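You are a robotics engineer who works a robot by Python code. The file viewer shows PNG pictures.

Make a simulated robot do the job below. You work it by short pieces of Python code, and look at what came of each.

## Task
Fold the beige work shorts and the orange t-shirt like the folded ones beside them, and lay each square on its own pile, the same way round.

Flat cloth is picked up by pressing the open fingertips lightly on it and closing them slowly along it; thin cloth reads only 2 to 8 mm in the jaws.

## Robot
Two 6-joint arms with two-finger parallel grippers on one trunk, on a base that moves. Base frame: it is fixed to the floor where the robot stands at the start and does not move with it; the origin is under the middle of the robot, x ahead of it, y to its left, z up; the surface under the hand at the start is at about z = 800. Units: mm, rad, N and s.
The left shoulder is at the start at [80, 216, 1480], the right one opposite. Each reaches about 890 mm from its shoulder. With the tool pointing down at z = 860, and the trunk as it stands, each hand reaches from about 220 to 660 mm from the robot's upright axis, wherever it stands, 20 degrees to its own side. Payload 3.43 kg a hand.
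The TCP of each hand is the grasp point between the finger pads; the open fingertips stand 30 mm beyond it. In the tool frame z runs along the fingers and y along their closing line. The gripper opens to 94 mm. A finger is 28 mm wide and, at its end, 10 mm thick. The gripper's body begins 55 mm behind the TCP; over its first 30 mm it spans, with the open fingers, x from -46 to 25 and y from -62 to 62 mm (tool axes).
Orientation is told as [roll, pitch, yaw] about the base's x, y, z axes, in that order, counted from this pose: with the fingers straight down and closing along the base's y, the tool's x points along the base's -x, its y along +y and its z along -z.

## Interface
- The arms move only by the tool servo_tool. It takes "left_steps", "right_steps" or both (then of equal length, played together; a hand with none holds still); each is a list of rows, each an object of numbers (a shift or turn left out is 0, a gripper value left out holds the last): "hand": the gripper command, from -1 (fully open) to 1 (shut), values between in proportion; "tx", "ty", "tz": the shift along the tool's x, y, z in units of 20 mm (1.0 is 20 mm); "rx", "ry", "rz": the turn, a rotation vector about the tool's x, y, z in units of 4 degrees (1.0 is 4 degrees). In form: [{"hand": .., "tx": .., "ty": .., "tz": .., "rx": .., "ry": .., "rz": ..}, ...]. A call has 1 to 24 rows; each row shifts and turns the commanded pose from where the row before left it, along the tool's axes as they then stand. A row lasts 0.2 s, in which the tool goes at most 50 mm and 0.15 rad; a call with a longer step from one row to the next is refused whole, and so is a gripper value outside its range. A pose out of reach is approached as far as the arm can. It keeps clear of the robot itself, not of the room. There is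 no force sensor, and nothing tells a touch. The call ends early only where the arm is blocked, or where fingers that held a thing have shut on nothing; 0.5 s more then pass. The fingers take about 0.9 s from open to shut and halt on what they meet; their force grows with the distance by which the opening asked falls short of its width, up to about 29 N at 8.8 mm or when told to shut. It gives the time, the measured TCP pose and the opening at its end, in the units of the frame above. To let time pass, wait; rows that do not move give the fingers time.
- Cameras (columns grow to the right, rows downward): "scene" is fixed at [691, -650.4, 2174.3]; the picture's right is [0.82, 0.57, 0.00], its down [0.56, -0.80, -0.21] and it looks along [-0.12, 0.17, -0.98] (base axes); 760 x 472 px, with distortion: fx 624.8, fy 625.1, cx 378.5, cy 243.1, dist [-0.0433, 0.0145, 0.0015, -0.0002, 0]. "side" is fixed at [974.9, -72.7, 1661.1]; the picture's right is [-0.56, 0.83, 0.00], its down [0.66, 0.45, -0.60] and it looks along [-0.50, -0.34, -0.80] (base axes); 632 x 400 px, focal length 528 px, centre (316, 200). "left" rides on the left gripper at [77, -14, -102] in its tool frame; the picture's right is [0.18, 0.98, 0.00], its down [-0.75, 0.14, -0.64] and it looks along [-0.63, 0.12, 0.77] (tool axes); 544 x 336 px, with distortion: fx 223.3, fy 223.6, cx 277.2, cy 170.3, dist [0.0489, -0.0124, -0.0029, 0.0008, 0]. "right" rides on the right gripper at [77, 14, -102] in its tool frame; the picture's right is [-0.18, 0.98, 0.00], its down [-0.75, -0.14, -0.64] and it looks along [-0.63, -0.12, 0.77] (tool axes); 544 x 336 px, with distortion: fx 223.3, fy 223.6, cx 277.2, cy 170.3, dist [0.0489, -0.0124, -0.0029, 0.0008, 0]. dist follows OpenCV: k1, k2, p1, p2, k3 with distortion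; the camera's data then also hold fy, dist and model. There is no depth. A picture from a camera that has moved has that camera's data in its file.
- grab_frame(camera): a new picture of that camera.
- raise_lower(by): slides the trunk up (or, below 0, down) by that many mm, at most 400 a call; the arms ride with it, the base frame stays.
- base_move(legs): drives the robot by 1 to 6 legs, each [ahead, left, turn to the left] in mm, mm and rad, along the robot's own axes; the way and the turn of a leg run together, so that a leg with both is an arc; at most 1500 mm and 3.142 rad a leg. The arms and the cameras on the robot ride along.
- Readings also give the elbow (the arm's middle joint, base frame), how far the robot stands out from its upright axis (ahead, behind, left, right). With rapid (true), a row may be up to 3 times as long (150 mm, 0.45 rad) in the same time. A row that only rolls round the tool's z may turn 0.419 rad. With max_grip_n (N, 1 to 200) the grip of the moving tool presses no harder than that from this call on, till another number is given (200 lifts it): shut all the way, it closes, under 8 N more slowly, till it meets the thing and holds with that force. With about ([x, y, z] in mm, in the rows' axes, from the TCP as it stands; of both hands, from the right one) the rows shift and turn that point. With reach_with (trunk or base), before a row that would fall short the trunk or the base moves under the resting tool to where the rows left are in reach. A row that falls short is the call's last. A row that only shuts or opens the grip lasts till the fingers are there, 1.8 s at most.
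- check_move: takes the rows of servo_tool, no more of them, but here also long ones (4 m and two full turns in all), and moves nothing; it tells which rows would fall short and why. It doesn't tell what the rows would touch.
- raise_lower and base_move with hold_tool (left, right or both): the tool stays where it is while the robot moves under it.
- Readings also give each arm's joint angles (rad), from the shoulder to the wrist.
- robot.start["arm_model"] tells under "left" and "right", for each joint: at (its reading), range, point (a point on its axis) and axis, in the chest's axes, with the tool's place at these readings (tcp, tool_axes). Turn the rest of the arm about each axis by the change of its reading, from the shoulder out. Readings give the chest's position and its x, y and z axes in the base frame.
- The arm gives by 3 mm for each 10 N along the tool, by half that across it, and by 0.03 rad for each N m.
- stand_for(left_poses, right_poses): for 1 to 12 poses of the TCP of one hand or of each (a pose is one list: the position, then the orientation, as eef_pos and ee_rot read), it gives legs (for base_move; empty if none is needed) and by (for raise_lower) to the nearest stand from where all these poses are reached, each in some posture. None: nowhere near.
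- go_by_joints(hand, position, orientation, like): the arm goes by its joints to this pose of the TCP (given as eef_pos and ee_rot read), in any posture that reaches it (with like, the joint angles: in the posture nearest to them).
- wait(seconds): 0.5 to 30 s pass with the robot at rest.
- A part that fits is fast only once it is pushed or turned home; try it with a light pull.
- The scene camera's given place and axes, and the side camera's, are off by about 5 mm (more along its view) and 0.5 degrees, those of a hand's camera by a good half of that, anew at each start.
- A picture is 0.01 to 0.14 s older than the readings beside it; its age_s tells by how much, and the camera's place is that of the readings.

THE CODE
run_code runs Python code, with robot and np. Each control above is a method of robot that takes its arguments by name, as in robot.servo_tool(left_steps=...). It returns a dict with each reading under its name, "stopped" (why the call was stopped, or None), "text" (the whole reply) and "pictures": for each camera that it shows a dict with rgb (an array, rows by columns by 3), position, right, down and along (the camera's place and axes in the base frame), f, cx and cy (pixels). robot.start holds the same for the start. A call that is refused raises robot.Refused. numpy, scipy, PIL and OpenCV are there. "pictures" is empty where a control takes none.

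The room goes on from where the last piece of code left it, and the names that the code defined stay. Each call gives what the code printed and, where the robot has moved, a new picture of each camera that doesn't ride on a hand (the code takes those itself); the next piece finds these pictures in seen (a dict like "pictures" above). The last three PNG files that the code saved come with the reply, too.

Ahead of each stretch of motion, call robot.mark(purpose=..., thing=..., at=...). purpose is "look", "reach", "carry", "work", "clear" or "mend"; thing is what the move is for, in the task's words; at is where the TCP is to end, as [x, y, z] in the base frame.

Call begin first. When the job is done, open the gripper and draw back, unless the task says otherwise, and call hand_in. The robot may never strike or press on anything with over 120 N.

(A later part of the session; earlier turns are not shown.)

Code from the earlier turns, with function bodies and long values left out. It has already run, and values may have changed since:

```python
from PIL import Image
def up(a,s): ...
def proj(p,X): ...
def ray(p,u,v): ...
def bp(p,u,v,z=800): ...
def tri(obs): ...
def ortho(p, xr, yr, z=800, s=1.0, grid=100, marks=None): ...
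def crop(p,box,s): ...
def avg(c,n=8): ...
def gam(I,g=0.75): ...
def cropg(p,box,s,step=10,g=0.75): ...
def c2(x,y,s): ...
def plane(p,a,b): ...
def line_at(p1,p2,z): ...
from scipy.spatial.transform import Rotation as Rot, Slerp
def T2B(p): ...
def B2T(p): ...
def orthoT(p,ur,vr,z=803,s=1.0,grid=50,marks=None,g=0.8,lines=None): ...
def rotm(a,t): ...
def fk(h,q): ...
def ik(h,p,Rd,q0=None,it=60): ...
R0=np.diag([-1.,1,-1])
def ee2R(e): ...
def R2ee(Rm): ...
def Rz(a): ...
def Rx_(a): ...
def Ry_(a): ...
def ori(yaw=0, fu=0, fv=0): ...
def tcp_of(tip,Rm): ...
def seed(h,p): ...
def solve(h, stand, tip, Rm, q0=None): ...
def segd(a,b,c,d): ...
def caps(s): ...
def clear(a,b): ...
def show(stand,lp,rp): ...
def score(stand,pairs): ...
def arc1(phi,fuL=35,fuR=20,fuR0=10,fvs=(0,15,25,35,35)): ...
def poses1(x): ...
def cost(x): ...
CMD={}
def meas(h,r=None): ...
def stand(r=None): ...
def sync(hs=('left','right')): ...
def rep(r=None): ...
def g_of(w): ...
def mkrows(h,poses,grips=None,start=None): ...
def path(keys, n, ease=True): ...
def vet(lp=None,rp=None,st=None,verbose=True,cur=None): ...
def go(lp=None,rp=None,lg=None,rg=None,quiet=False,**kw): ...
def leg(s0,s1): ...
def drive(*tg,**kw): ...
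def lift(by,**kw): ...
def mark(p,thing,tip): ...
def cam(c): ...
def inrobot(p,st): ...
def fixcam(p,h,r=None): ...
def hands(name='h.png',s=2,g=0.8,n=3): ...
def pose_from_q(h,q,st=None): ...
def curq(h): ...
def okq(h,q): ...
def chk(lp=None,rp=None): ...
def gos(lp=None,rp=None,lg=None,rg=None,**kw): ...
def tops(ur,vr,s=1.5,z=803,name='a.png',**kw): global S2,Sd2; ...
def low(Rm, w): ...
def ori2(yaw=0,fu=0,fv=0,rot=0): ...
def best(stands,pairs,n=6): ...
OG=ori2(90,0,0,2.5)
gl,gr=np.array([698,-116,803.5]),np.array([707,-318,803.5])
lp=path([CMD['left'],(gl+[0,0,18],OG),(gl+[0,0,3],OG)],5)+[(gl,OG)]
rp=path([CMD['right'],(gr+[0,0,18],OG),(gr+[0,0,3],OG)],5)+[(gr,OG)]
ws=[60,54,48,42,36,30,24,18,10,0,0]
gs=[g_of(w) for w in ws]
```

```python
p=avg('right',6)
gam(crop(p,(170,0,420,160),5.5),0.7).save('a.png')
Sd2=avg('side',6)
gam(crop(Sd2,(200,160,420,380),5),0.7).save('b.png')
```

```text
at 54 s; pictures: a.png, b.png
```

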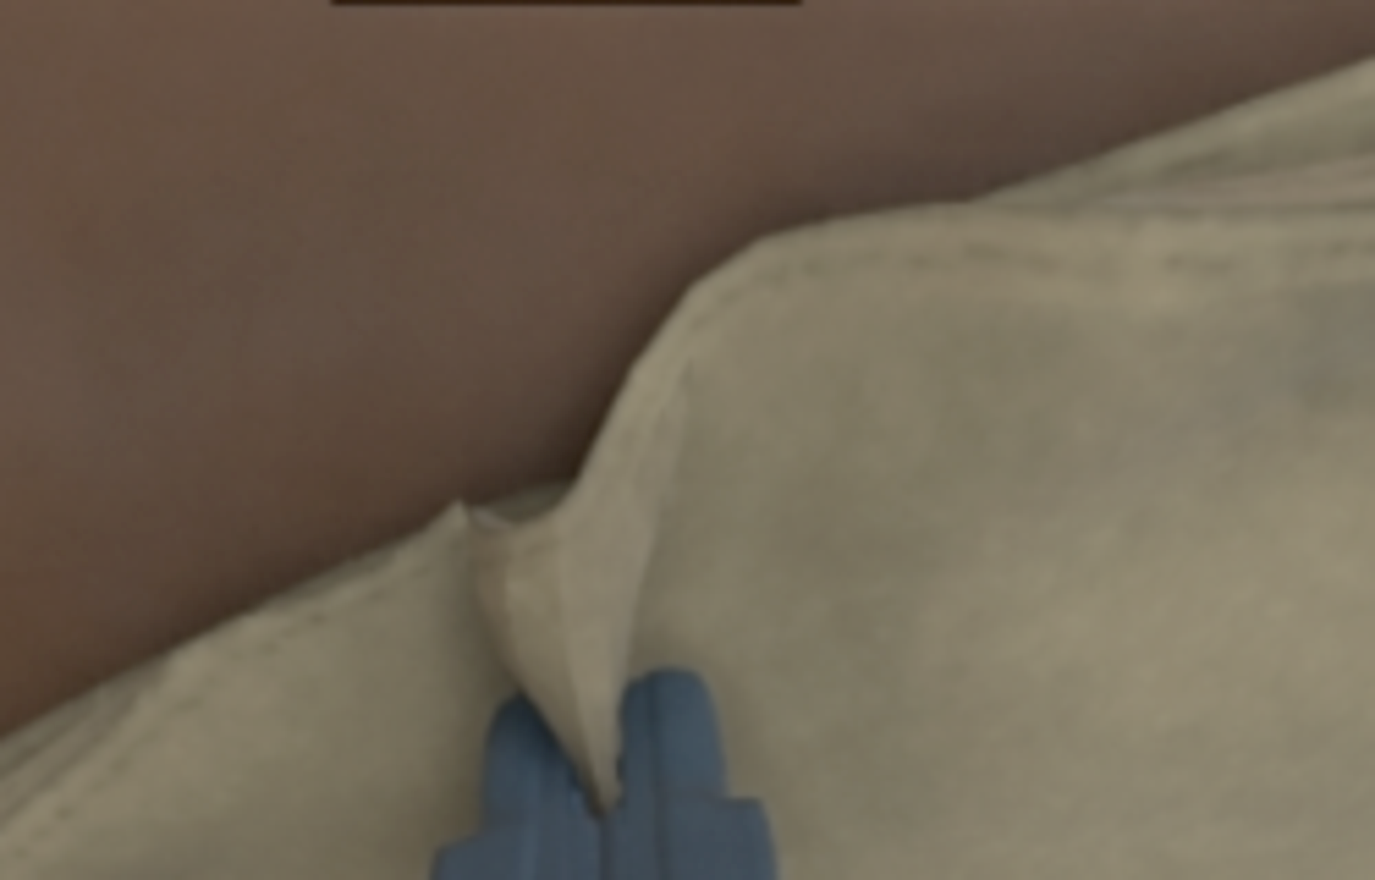

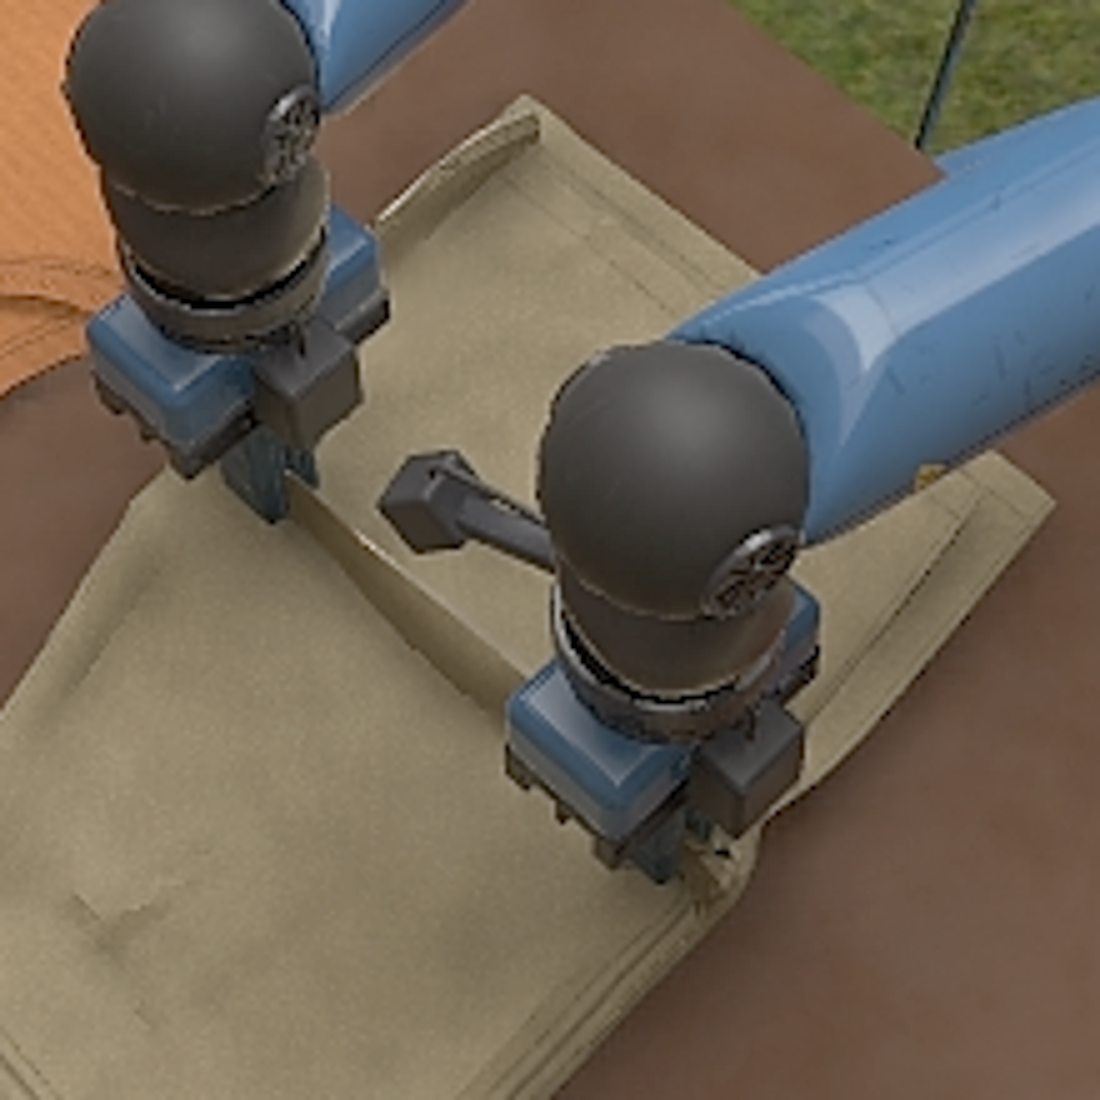

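```python
mark('mend','beige work shorts',(704,-310,803))
ws=[16,26,36,46,56,64]
rp=[(np.array([707,-318,804.5]),OG)]*5+[(np.array([707,-318,806]),OG)]
gs=[g_of(w) for w in ws]
OE=ori2(0,0,4.4,2.5)
mv=path([rp[-1],((706,-324,835),ori2(72,0,1,2.5)),((705,-333,842),ori2(30,0,3,2.5)),((704,-336,832),OE)],18)
rp+=mv; gs+=[g_of(64)]*18
if gos(None,rp,None,gs):
    H11=hands(); tops((420,1050),(-450,50))
```

```text
vet e0.1 marL 0.37 marR 0.10 elbL 0.97 elbR 1.35 clr 45 elz 1001 maxv -73 steps [0. 0.] [5.35 0.16]
Traceback (most recent call last):
  File "code35", line 9, in <module>
    if gos(None,rp,None,gs):
       ~~~^^^^^^^^^^^^^^^^^
  File "code24", line 11, in gos
    if chk(lp,rp): return go(lp,rp,lg,rg,**kw)
                          ~~^^^^^^^^^^^^^^^^^^
  File "code12", line 52, in go
    r=robot.servo_tool(**a,**kw); ST['r']=r
Refused: row 14 steps farther than a row can; nothing moved
at 54 s; pictures: scene, side
```

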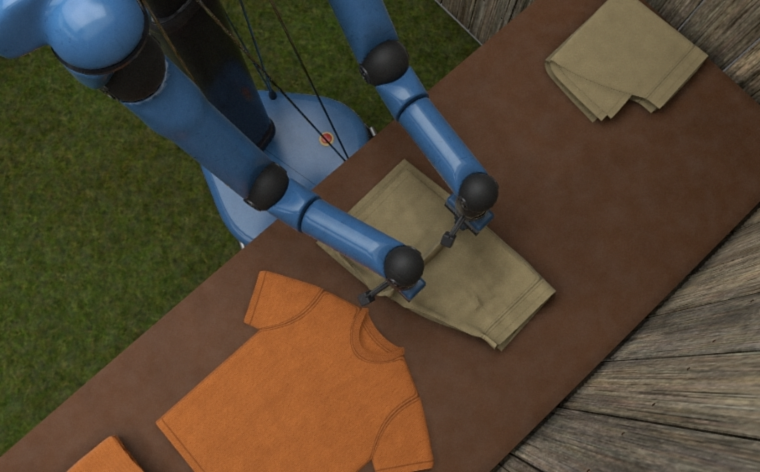

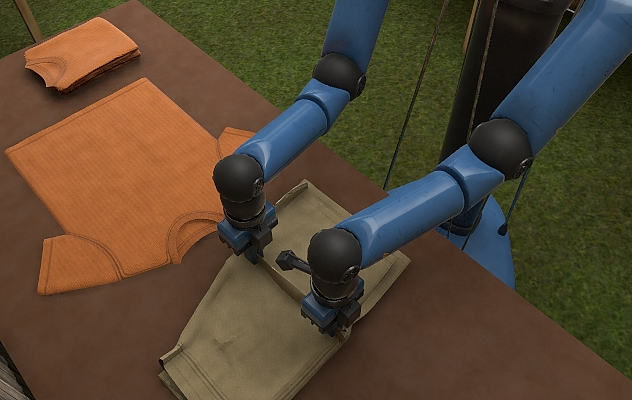

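```python
ws=[16,26,36,46,56,64]
rp=[(np.array([707,-318,804.5]),OG)]*5+[(np.array([707,-318,806]),OG)]
gs=[g_of(w) for w in ws]
rp+=[(np.array([707,-318,814]),OG),(np.array([707,-319,828]),ori2(88,0,0,2.5)),(np.array([707,-321,840]),ori2(83,0,0.3,2.5))]
rp+=path([rp[-1],((705,-331,846),ori2(41,0,2.4,2.5)),((704,-336,836),OE)],13,ease=False)
gs+=[g_of(64)]*16
if gos(None,rp,None,gs):
    H11=hands(); tops((420,1050),(-450,50))
    orthoT(H11[1],(640,840),(-420,-230),z=805,s=4,grid=20).save('b.png')
```

```text
vet e0.1 marL 0.37 marR 0.09 elbL 0.97 elbR 1.35 clr 45 elz 1002 maxv -73 steps [0. 0.] [14.04  0.11]
t 64.8 stop None stand [  97.4 -267.3   11.9 1315.1]
  left tip [ 697.7 -117.7  806.6] err [-0.3 -1.7  3.1] rot err 0.003 w 6.6 q [-0.346, 0.661, 0.0, 0.993, -0.002, -1.653, 1.751]
  right tip [ 702.8 -337.3  836.6] err [-1.2 -1.3  0.6] rot err 0.003 w 64.5 q [-0.01, 0.424, 0.0, 1.485, 0.079, -1.895, 0.201]
at 66 s; pictures: scene, side, h.png, a.png, b.png
```

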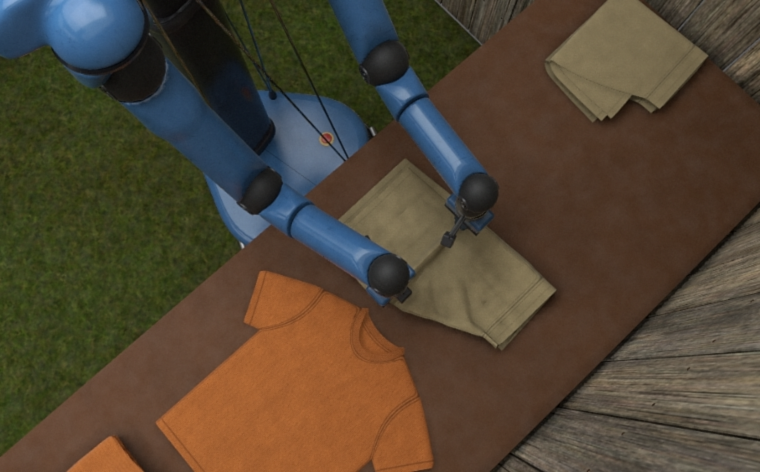

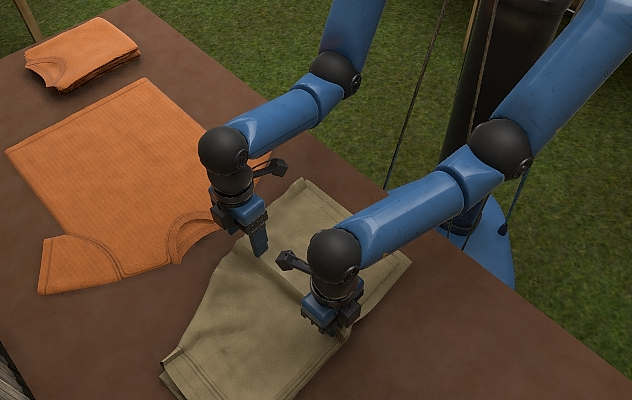

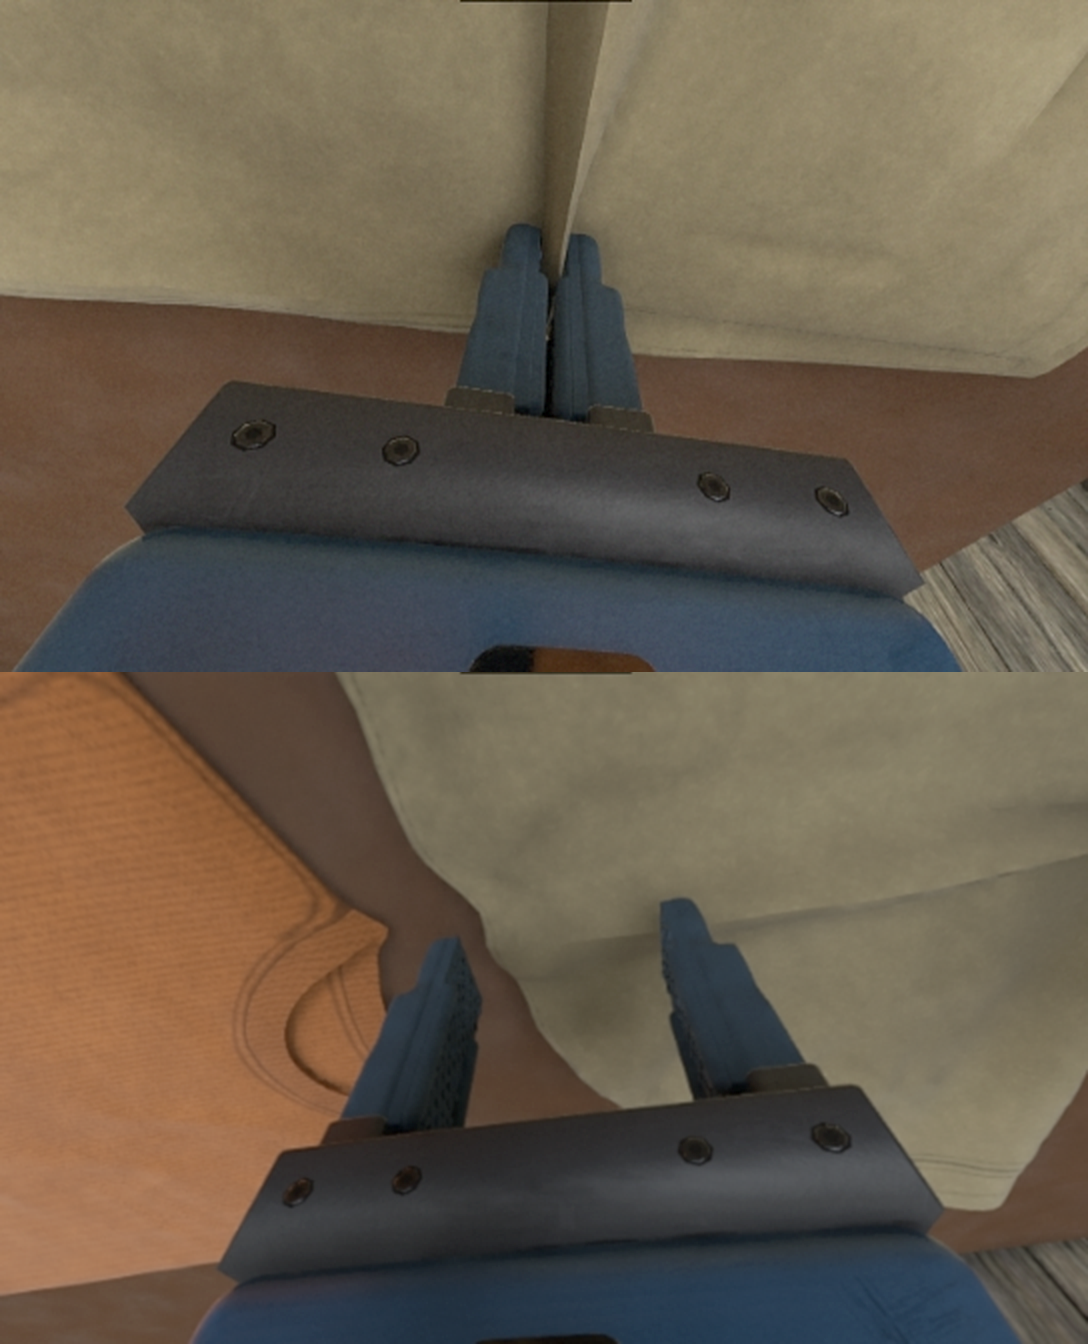

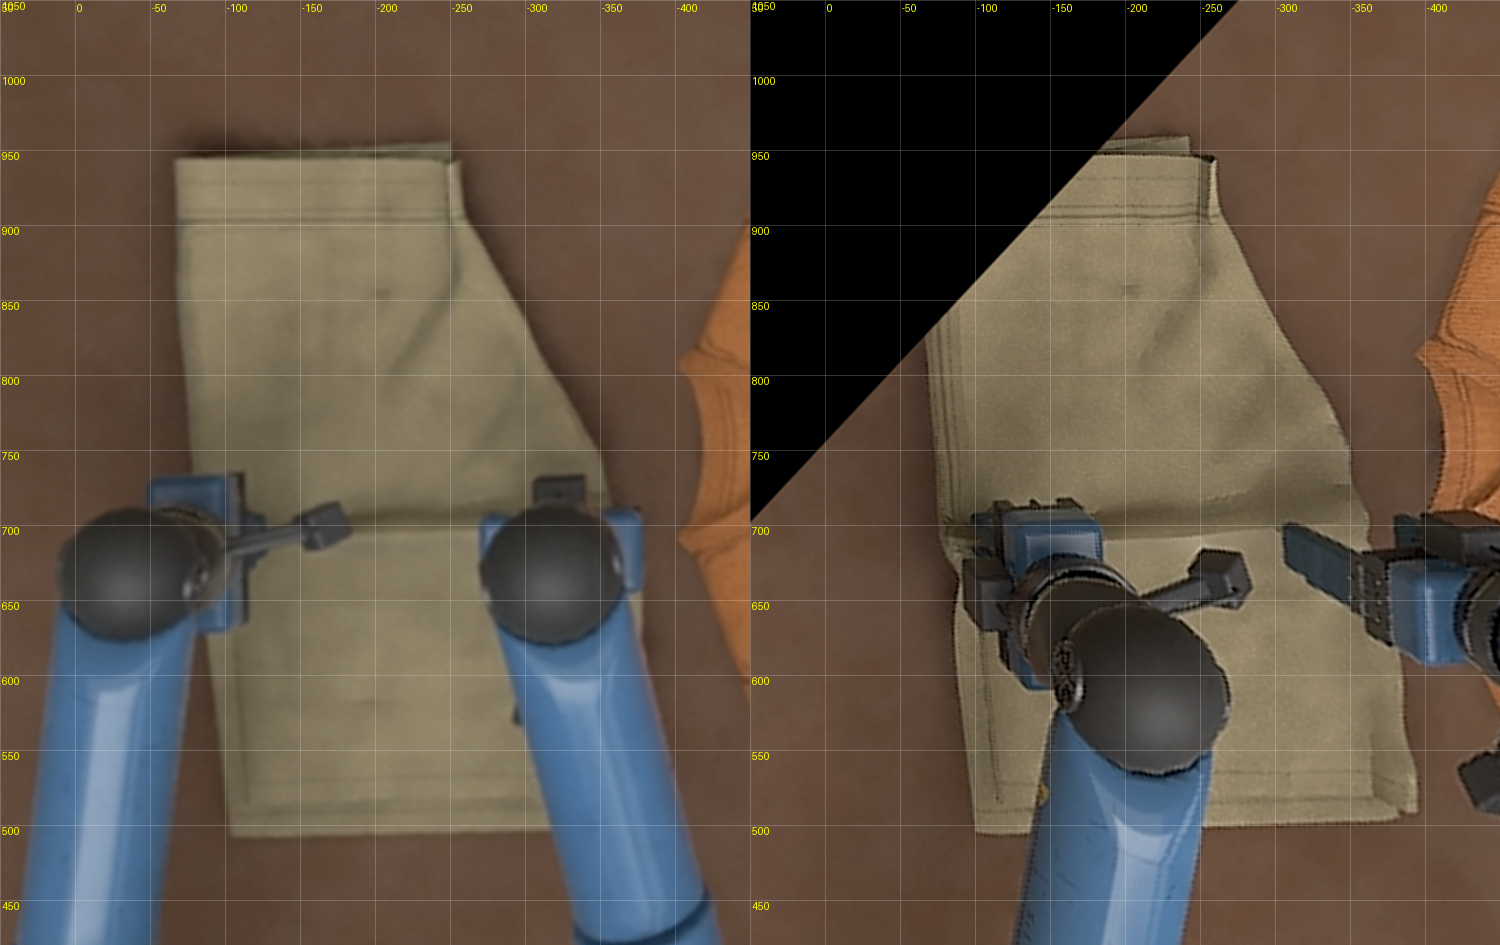

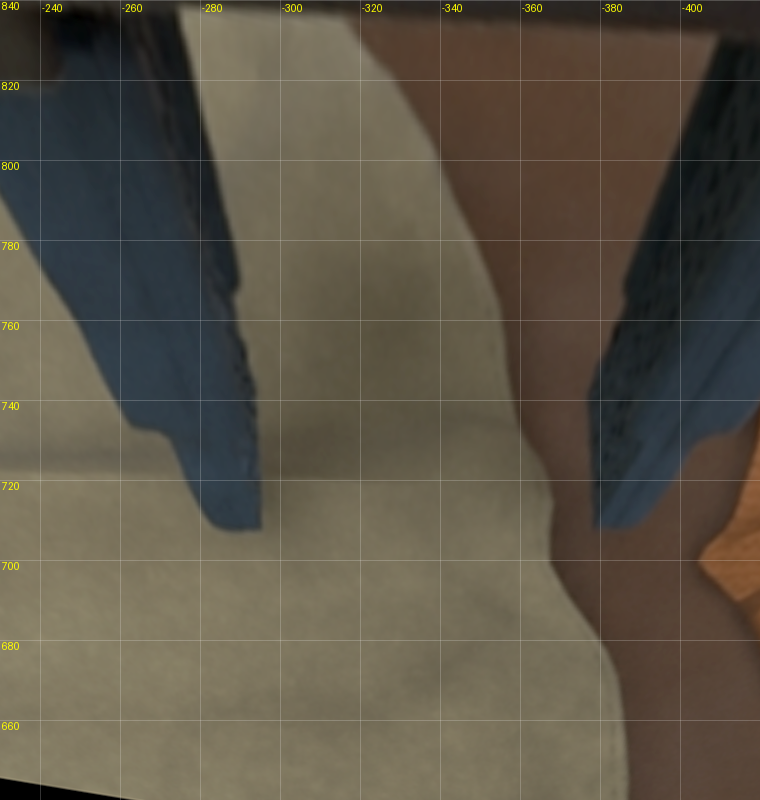

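```python
def edge_pose(pin,d,w,T,yaw0,press=2.0,gap=1.0,tmax=11):
    # pin: (u,v) of the pinning finger's inner edge; d: unit vector from the pin toward the outer finger; T: stack thickness
    t=min(np.arcsin(max(T-gap,0)/(w+5)),np.radians(tmax)); d=np.array([d[0],d[1],0.])
    ax=np.cross([0,0,1.],d); Rm=Rot.from_rotvec(ax*t).as_matrix()@Rz(yaw0)@R0
    tip=np.array([pin[0],pin[1],ZT+T-press])+d*(w/2)*np.cos(t)-np.array([0,0,(w/2)*np.sin(t)])
    return tip,Rm
ZT=799.3
d=Rz(2.5)@np.array([0,-1.,0]); pin=(704,-304)
e0=edge_pose(pin,d,72,6.2,2.5); print(e0[0],e0[1][:,2],OE[:,2])
rp=path([CMD['right'],(e0[0]+[0,0,14],e0[1]),(e0[0]+[0,0,2.5],e0[1])],4)+[e0]
gos(None,rp,None,[g_of(72)]*5)
H11=hands('a.png')
ws=[65,58,51,44,37,30]
gos(None,[edge_pose(pin,d,w,6.2,2.5) for w in ws],None,[g_of(w) for w in ws])
H12=hands()
```

```text
[ 705.56671308 -339.88362897  801.06883117] [-0.00294572  0.06746819 -0.99771708] [-0.00334644  0.07664601 -0.99705275]
vet e0.2 marL 0.37 marR 0.14 elbL 0.98 elbR 1.39 clr 52 elz 999 maxv -73 steps [0. 0.] [1.148e+01 1.000e-02]
t 67.7 stop None stand [  96.7 -267.1   11.9 1315.1]
  left tip [ 697.6 -117.7  806.8] err [-0.4 -1.7  3.3] rot err 0.004 w 6.6 q [-0.346, 0.661, 0.0, 0.993, -0.002, -1.651, 1.751]
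  right tip [ 704.7 -340.9  803.6] err [-0.9 -1.1  2.5] rot err 0.002 w 72.6 q [-0.007, 0.414, 0.0, 1.396, 0.066, -1.799, 0.185]
vet e0.1 marL 0.37 marR 0.22 elbL 0.97 elbR 1.38 clr 45 elz 999 maxv -73 steps [0. 0.] [3.31 0.02]
t 69.2 stop None stand [  96.3 -268.2   11.8 1315.1]
  left tip [ 697.7 -118.   806.8] err [-0.3 -2.   3.3] rot err 0.005 w 6.3 q [-0.344, 0.661, 0.0, 0.99, -0.002, -1.649, 1.749]
  right tip [ 704.2 -322.7  804.2] err [-0.5 -3.8  2.9] rot err 0.007 w 30.3 q [-0.009, 0.415, 0.0, 1.389, 0.143, -1.778, 0.206]
at 69 s; pictures: scene, side, a.png, h.png
```

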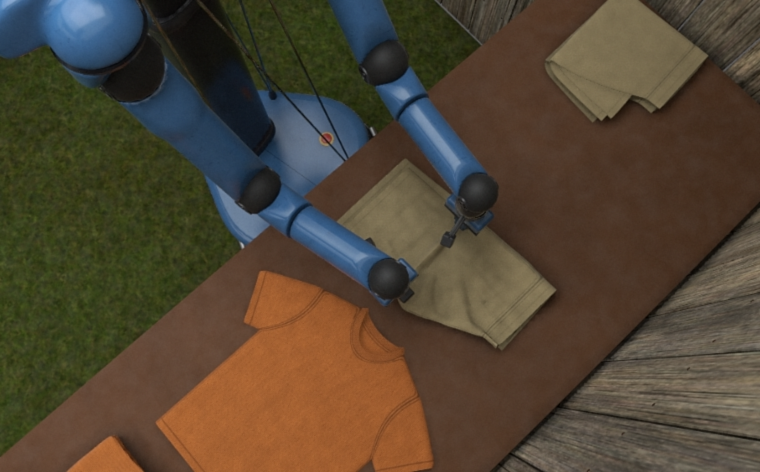

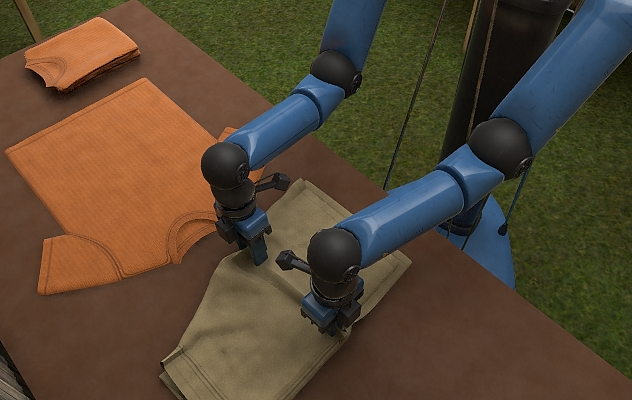

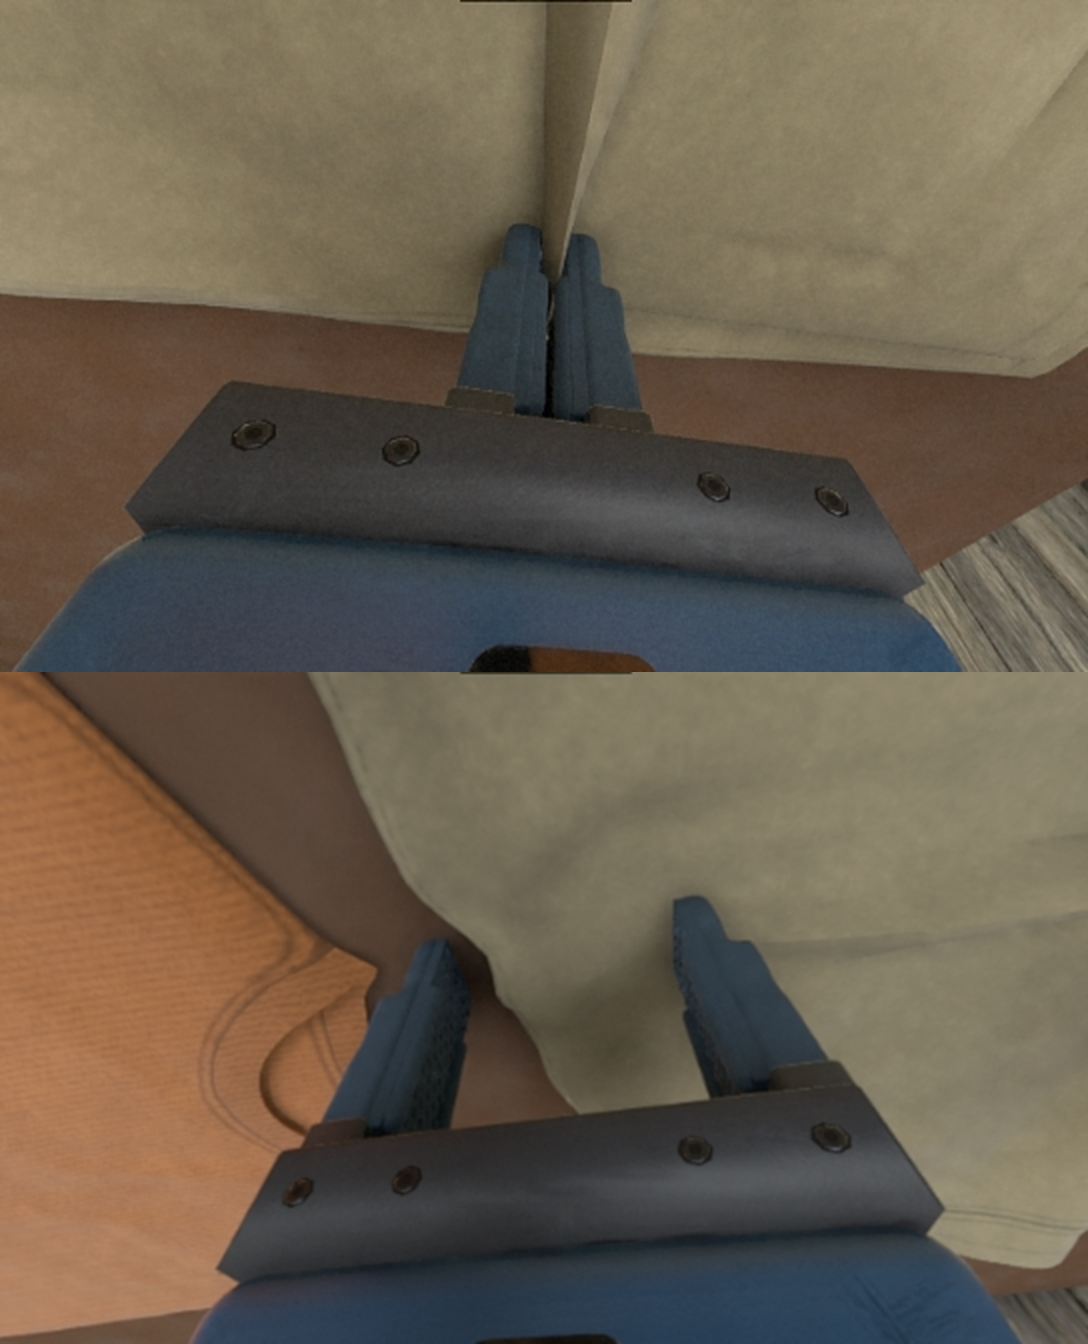

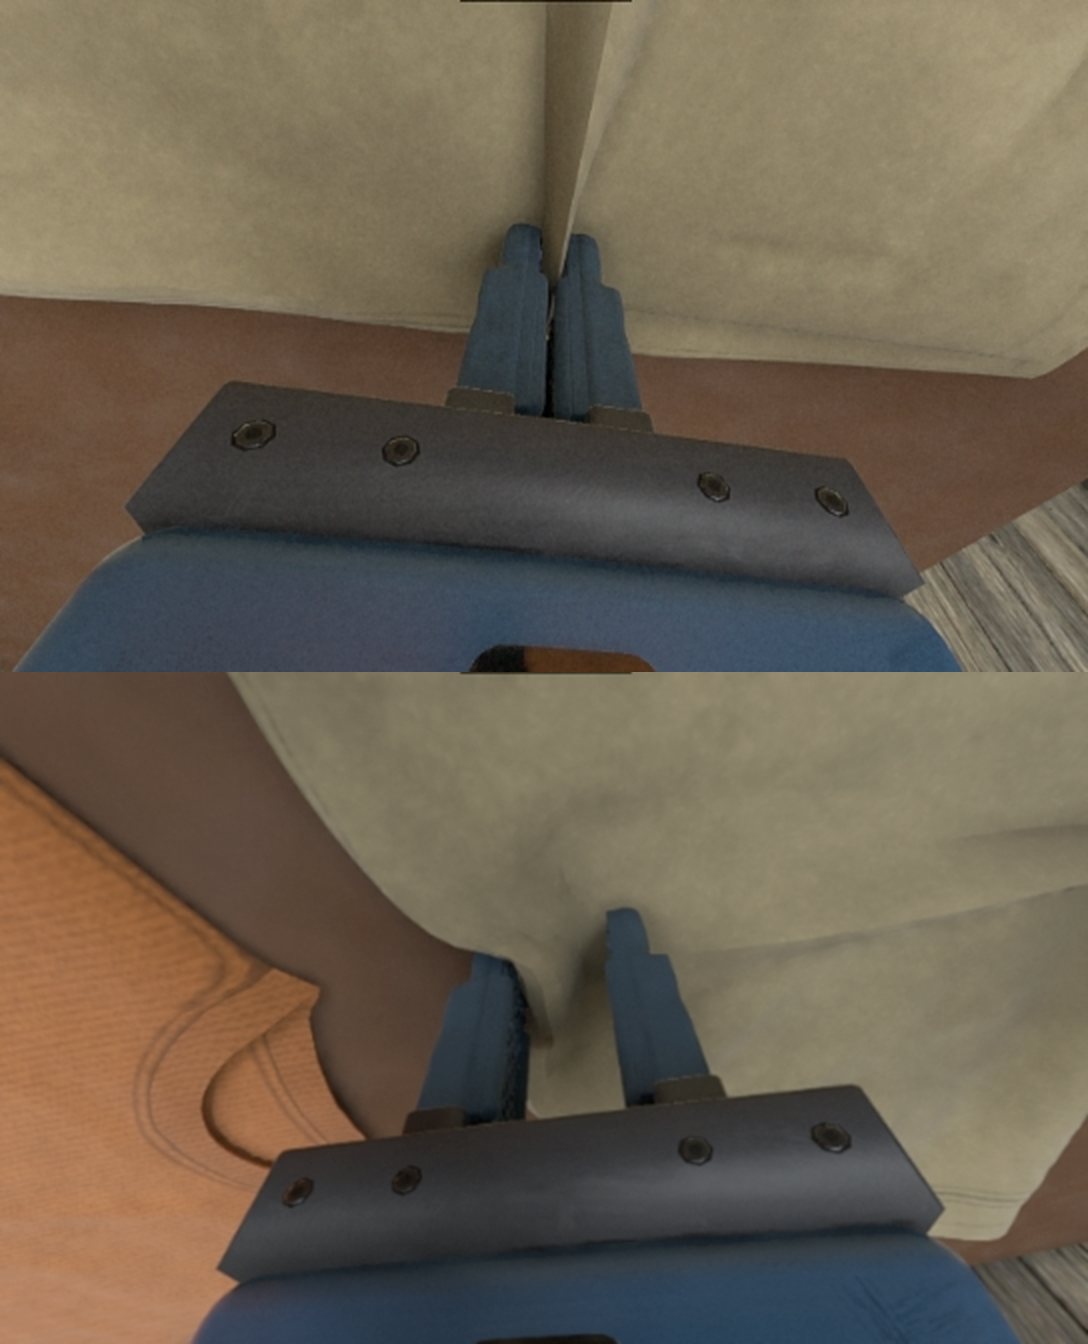

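```python
ws=[23,16,10,10]
gos(None,[edge_pose(pin,d,w,6.2,2.5,press=1.5) for w in ws],None,[g_of(23),g_of(16),1.0,1.0])
H12=hands()
gam(crop(H12[1],(170,50,420,210),5),0.7).save('a.png')
```

```text
vet e0.0 marL 0.37 marR 0.25 elbL 0.97 elbR 1.37 clr 39 elz 999 maxv -74 steps [0. 0.] [3.34 0.04]
t 70.7 stop None stand [  96.1 -267.2   11.9 1315.1]
  left tip [ 697.5 -117.4  806.9] err [-0.5 -1.4  3.4] rot err 0.003 w 6.3 q [-0.344, 0.661, 0.0, 0.99, 0.0, -1.649, 1.749]
  right tip [ 703.4 -309.1  808.1] err [-0.8 -0.2  5. ] rot err 0.006 w 9.6 q [-0.01, 0.417, 0.0, 1.393, 0.194, -1.773, 0.211]
at 71 s; pictures: scene, side, h.png, a.png
```

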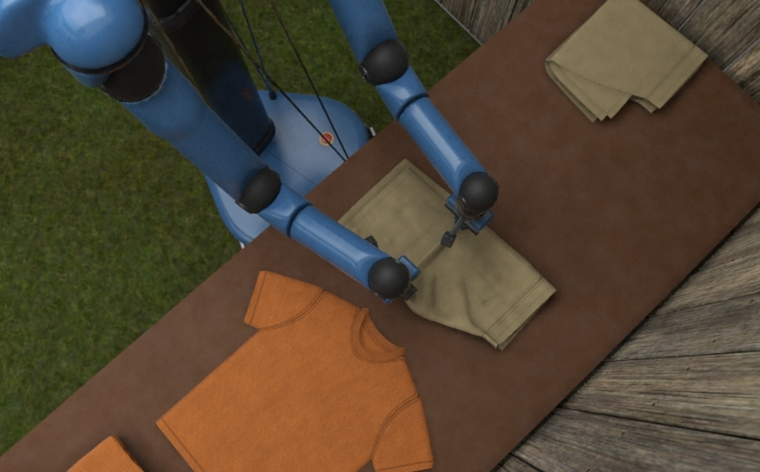

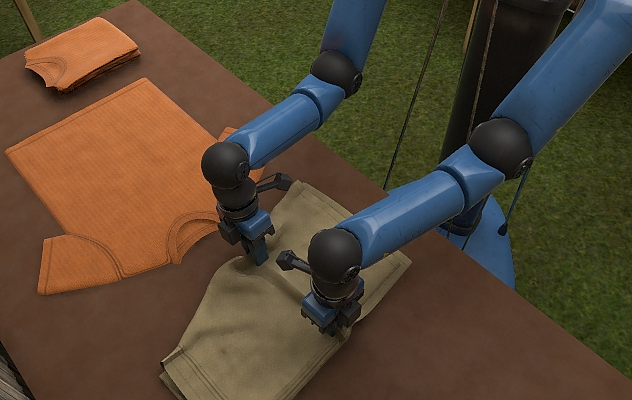

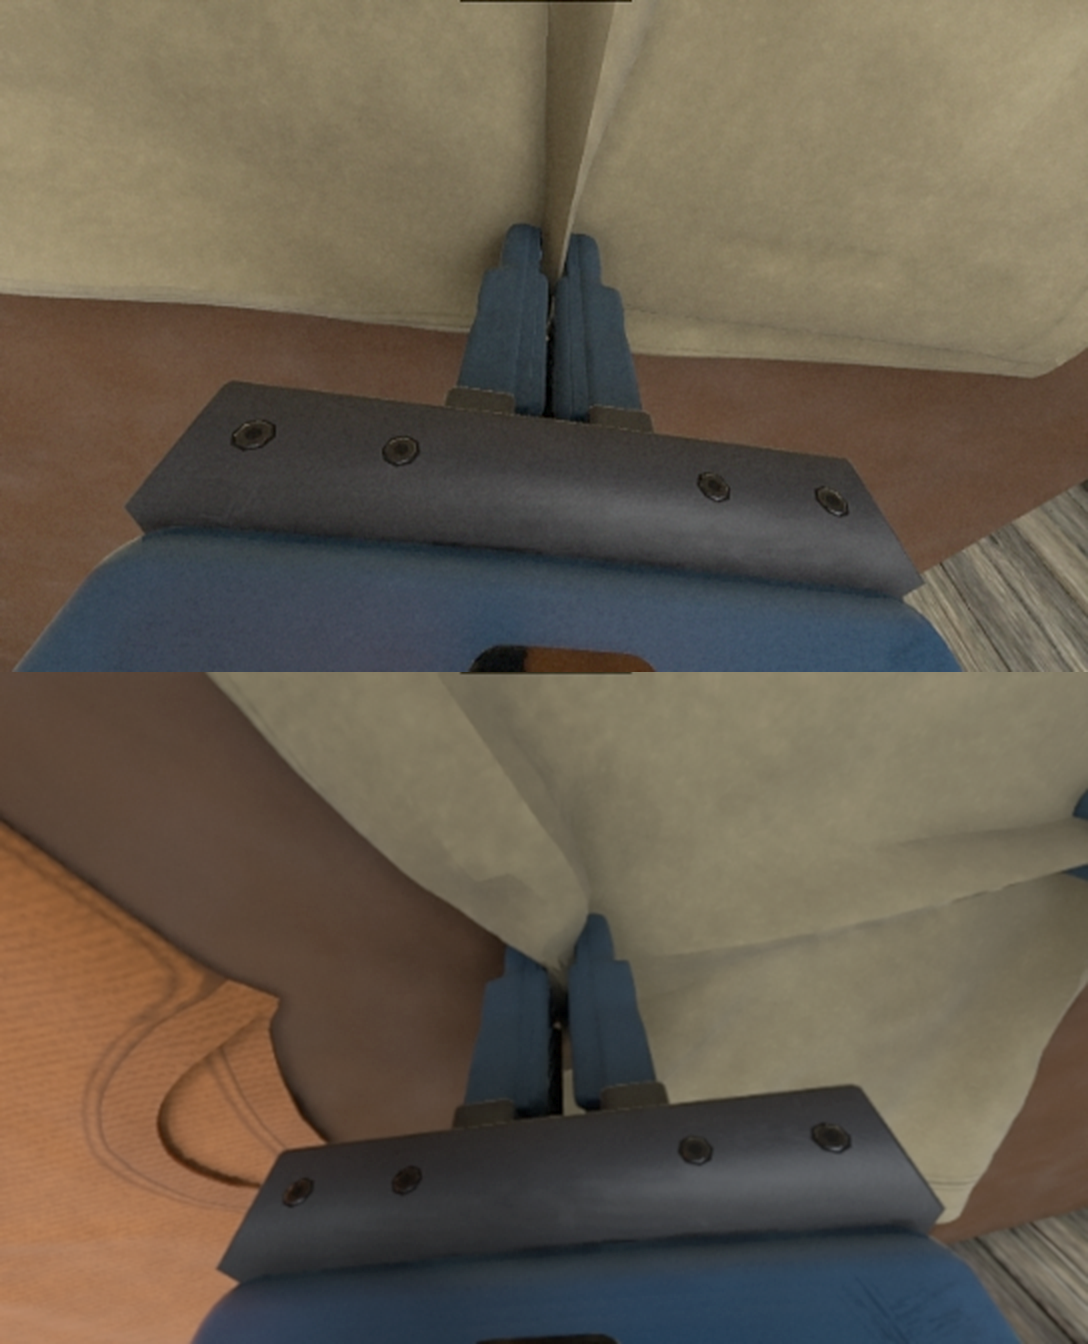

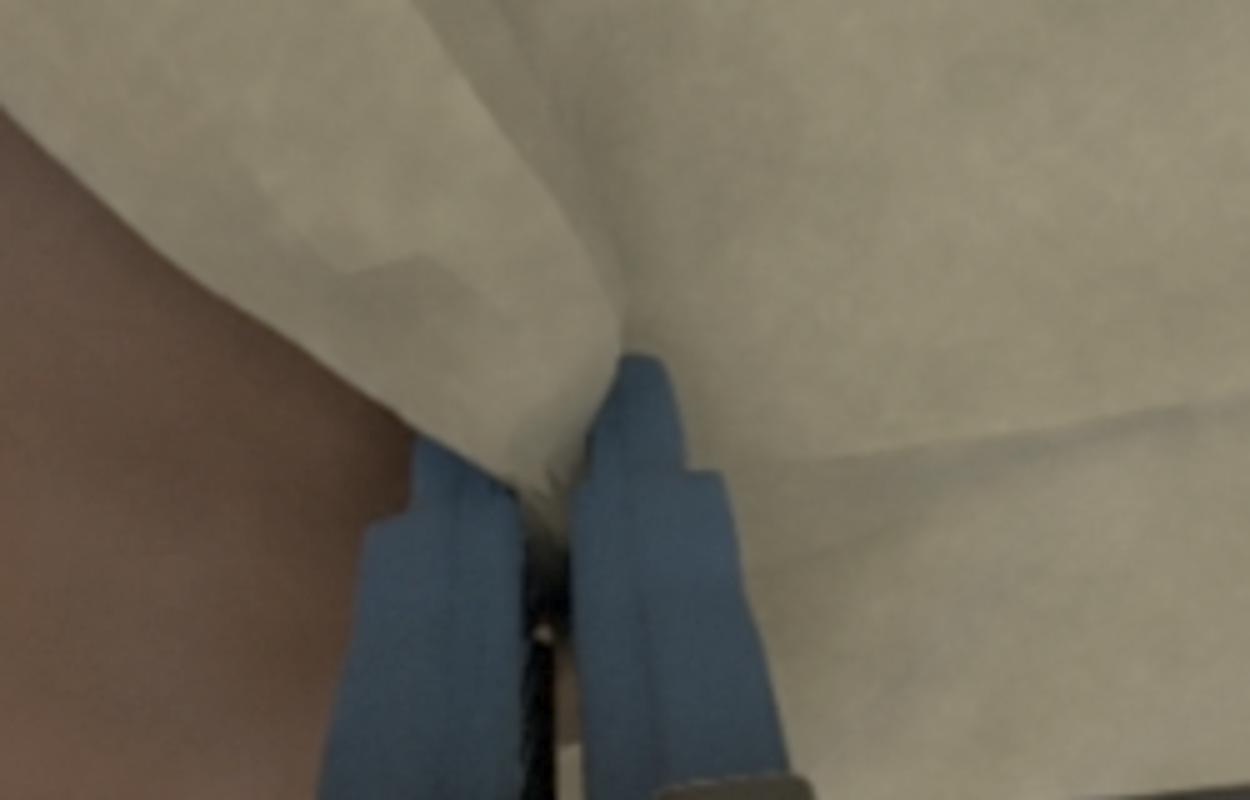

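```python
mark('carry','beige work shorts',(570,540,855))
lp=path([CMD['left'],((698,-116,890),ori2(90,6,0,2.5))],8)
rp=path([CMD['right'],((704,-309,905),ori2(0,8,14,2.5))],8)
if gos(lp,rp):
    H13=hands(); tops((420,1050),(-450,50))
    gam(crop(Sd2,(150,140,430,400),4),0.7).save('b.png')
```

```text
vet e0.2 marL 0.16 marR 0.07 elbL 1.00 elbR 1.41 clr 39 elz 995 maxv -73 steps [13.59  0.02] [15.96  0.02]
t 72.9 stop None stand [  98.5 -267.    11.9 1315. ]
  left tip [ 698.7 -117.2  890.3] err [ 0.7 -1.2  0.3] rot err 0.002 w 3.9 q [-0.351, 0.616, 0.0, 1.337, -0.019, -1.852, 1.752]
  right tip [ 704.1 -309.7  904.8] err [ 0.1 -0.7 -0.2] rot err 0.005 w 8.4 q [0.002, 0.396, 0.0, 1.73, 0.23, -1.939, 0.279]
at 73 s; pictures: scene, side, h.png, a.png, b.png
```

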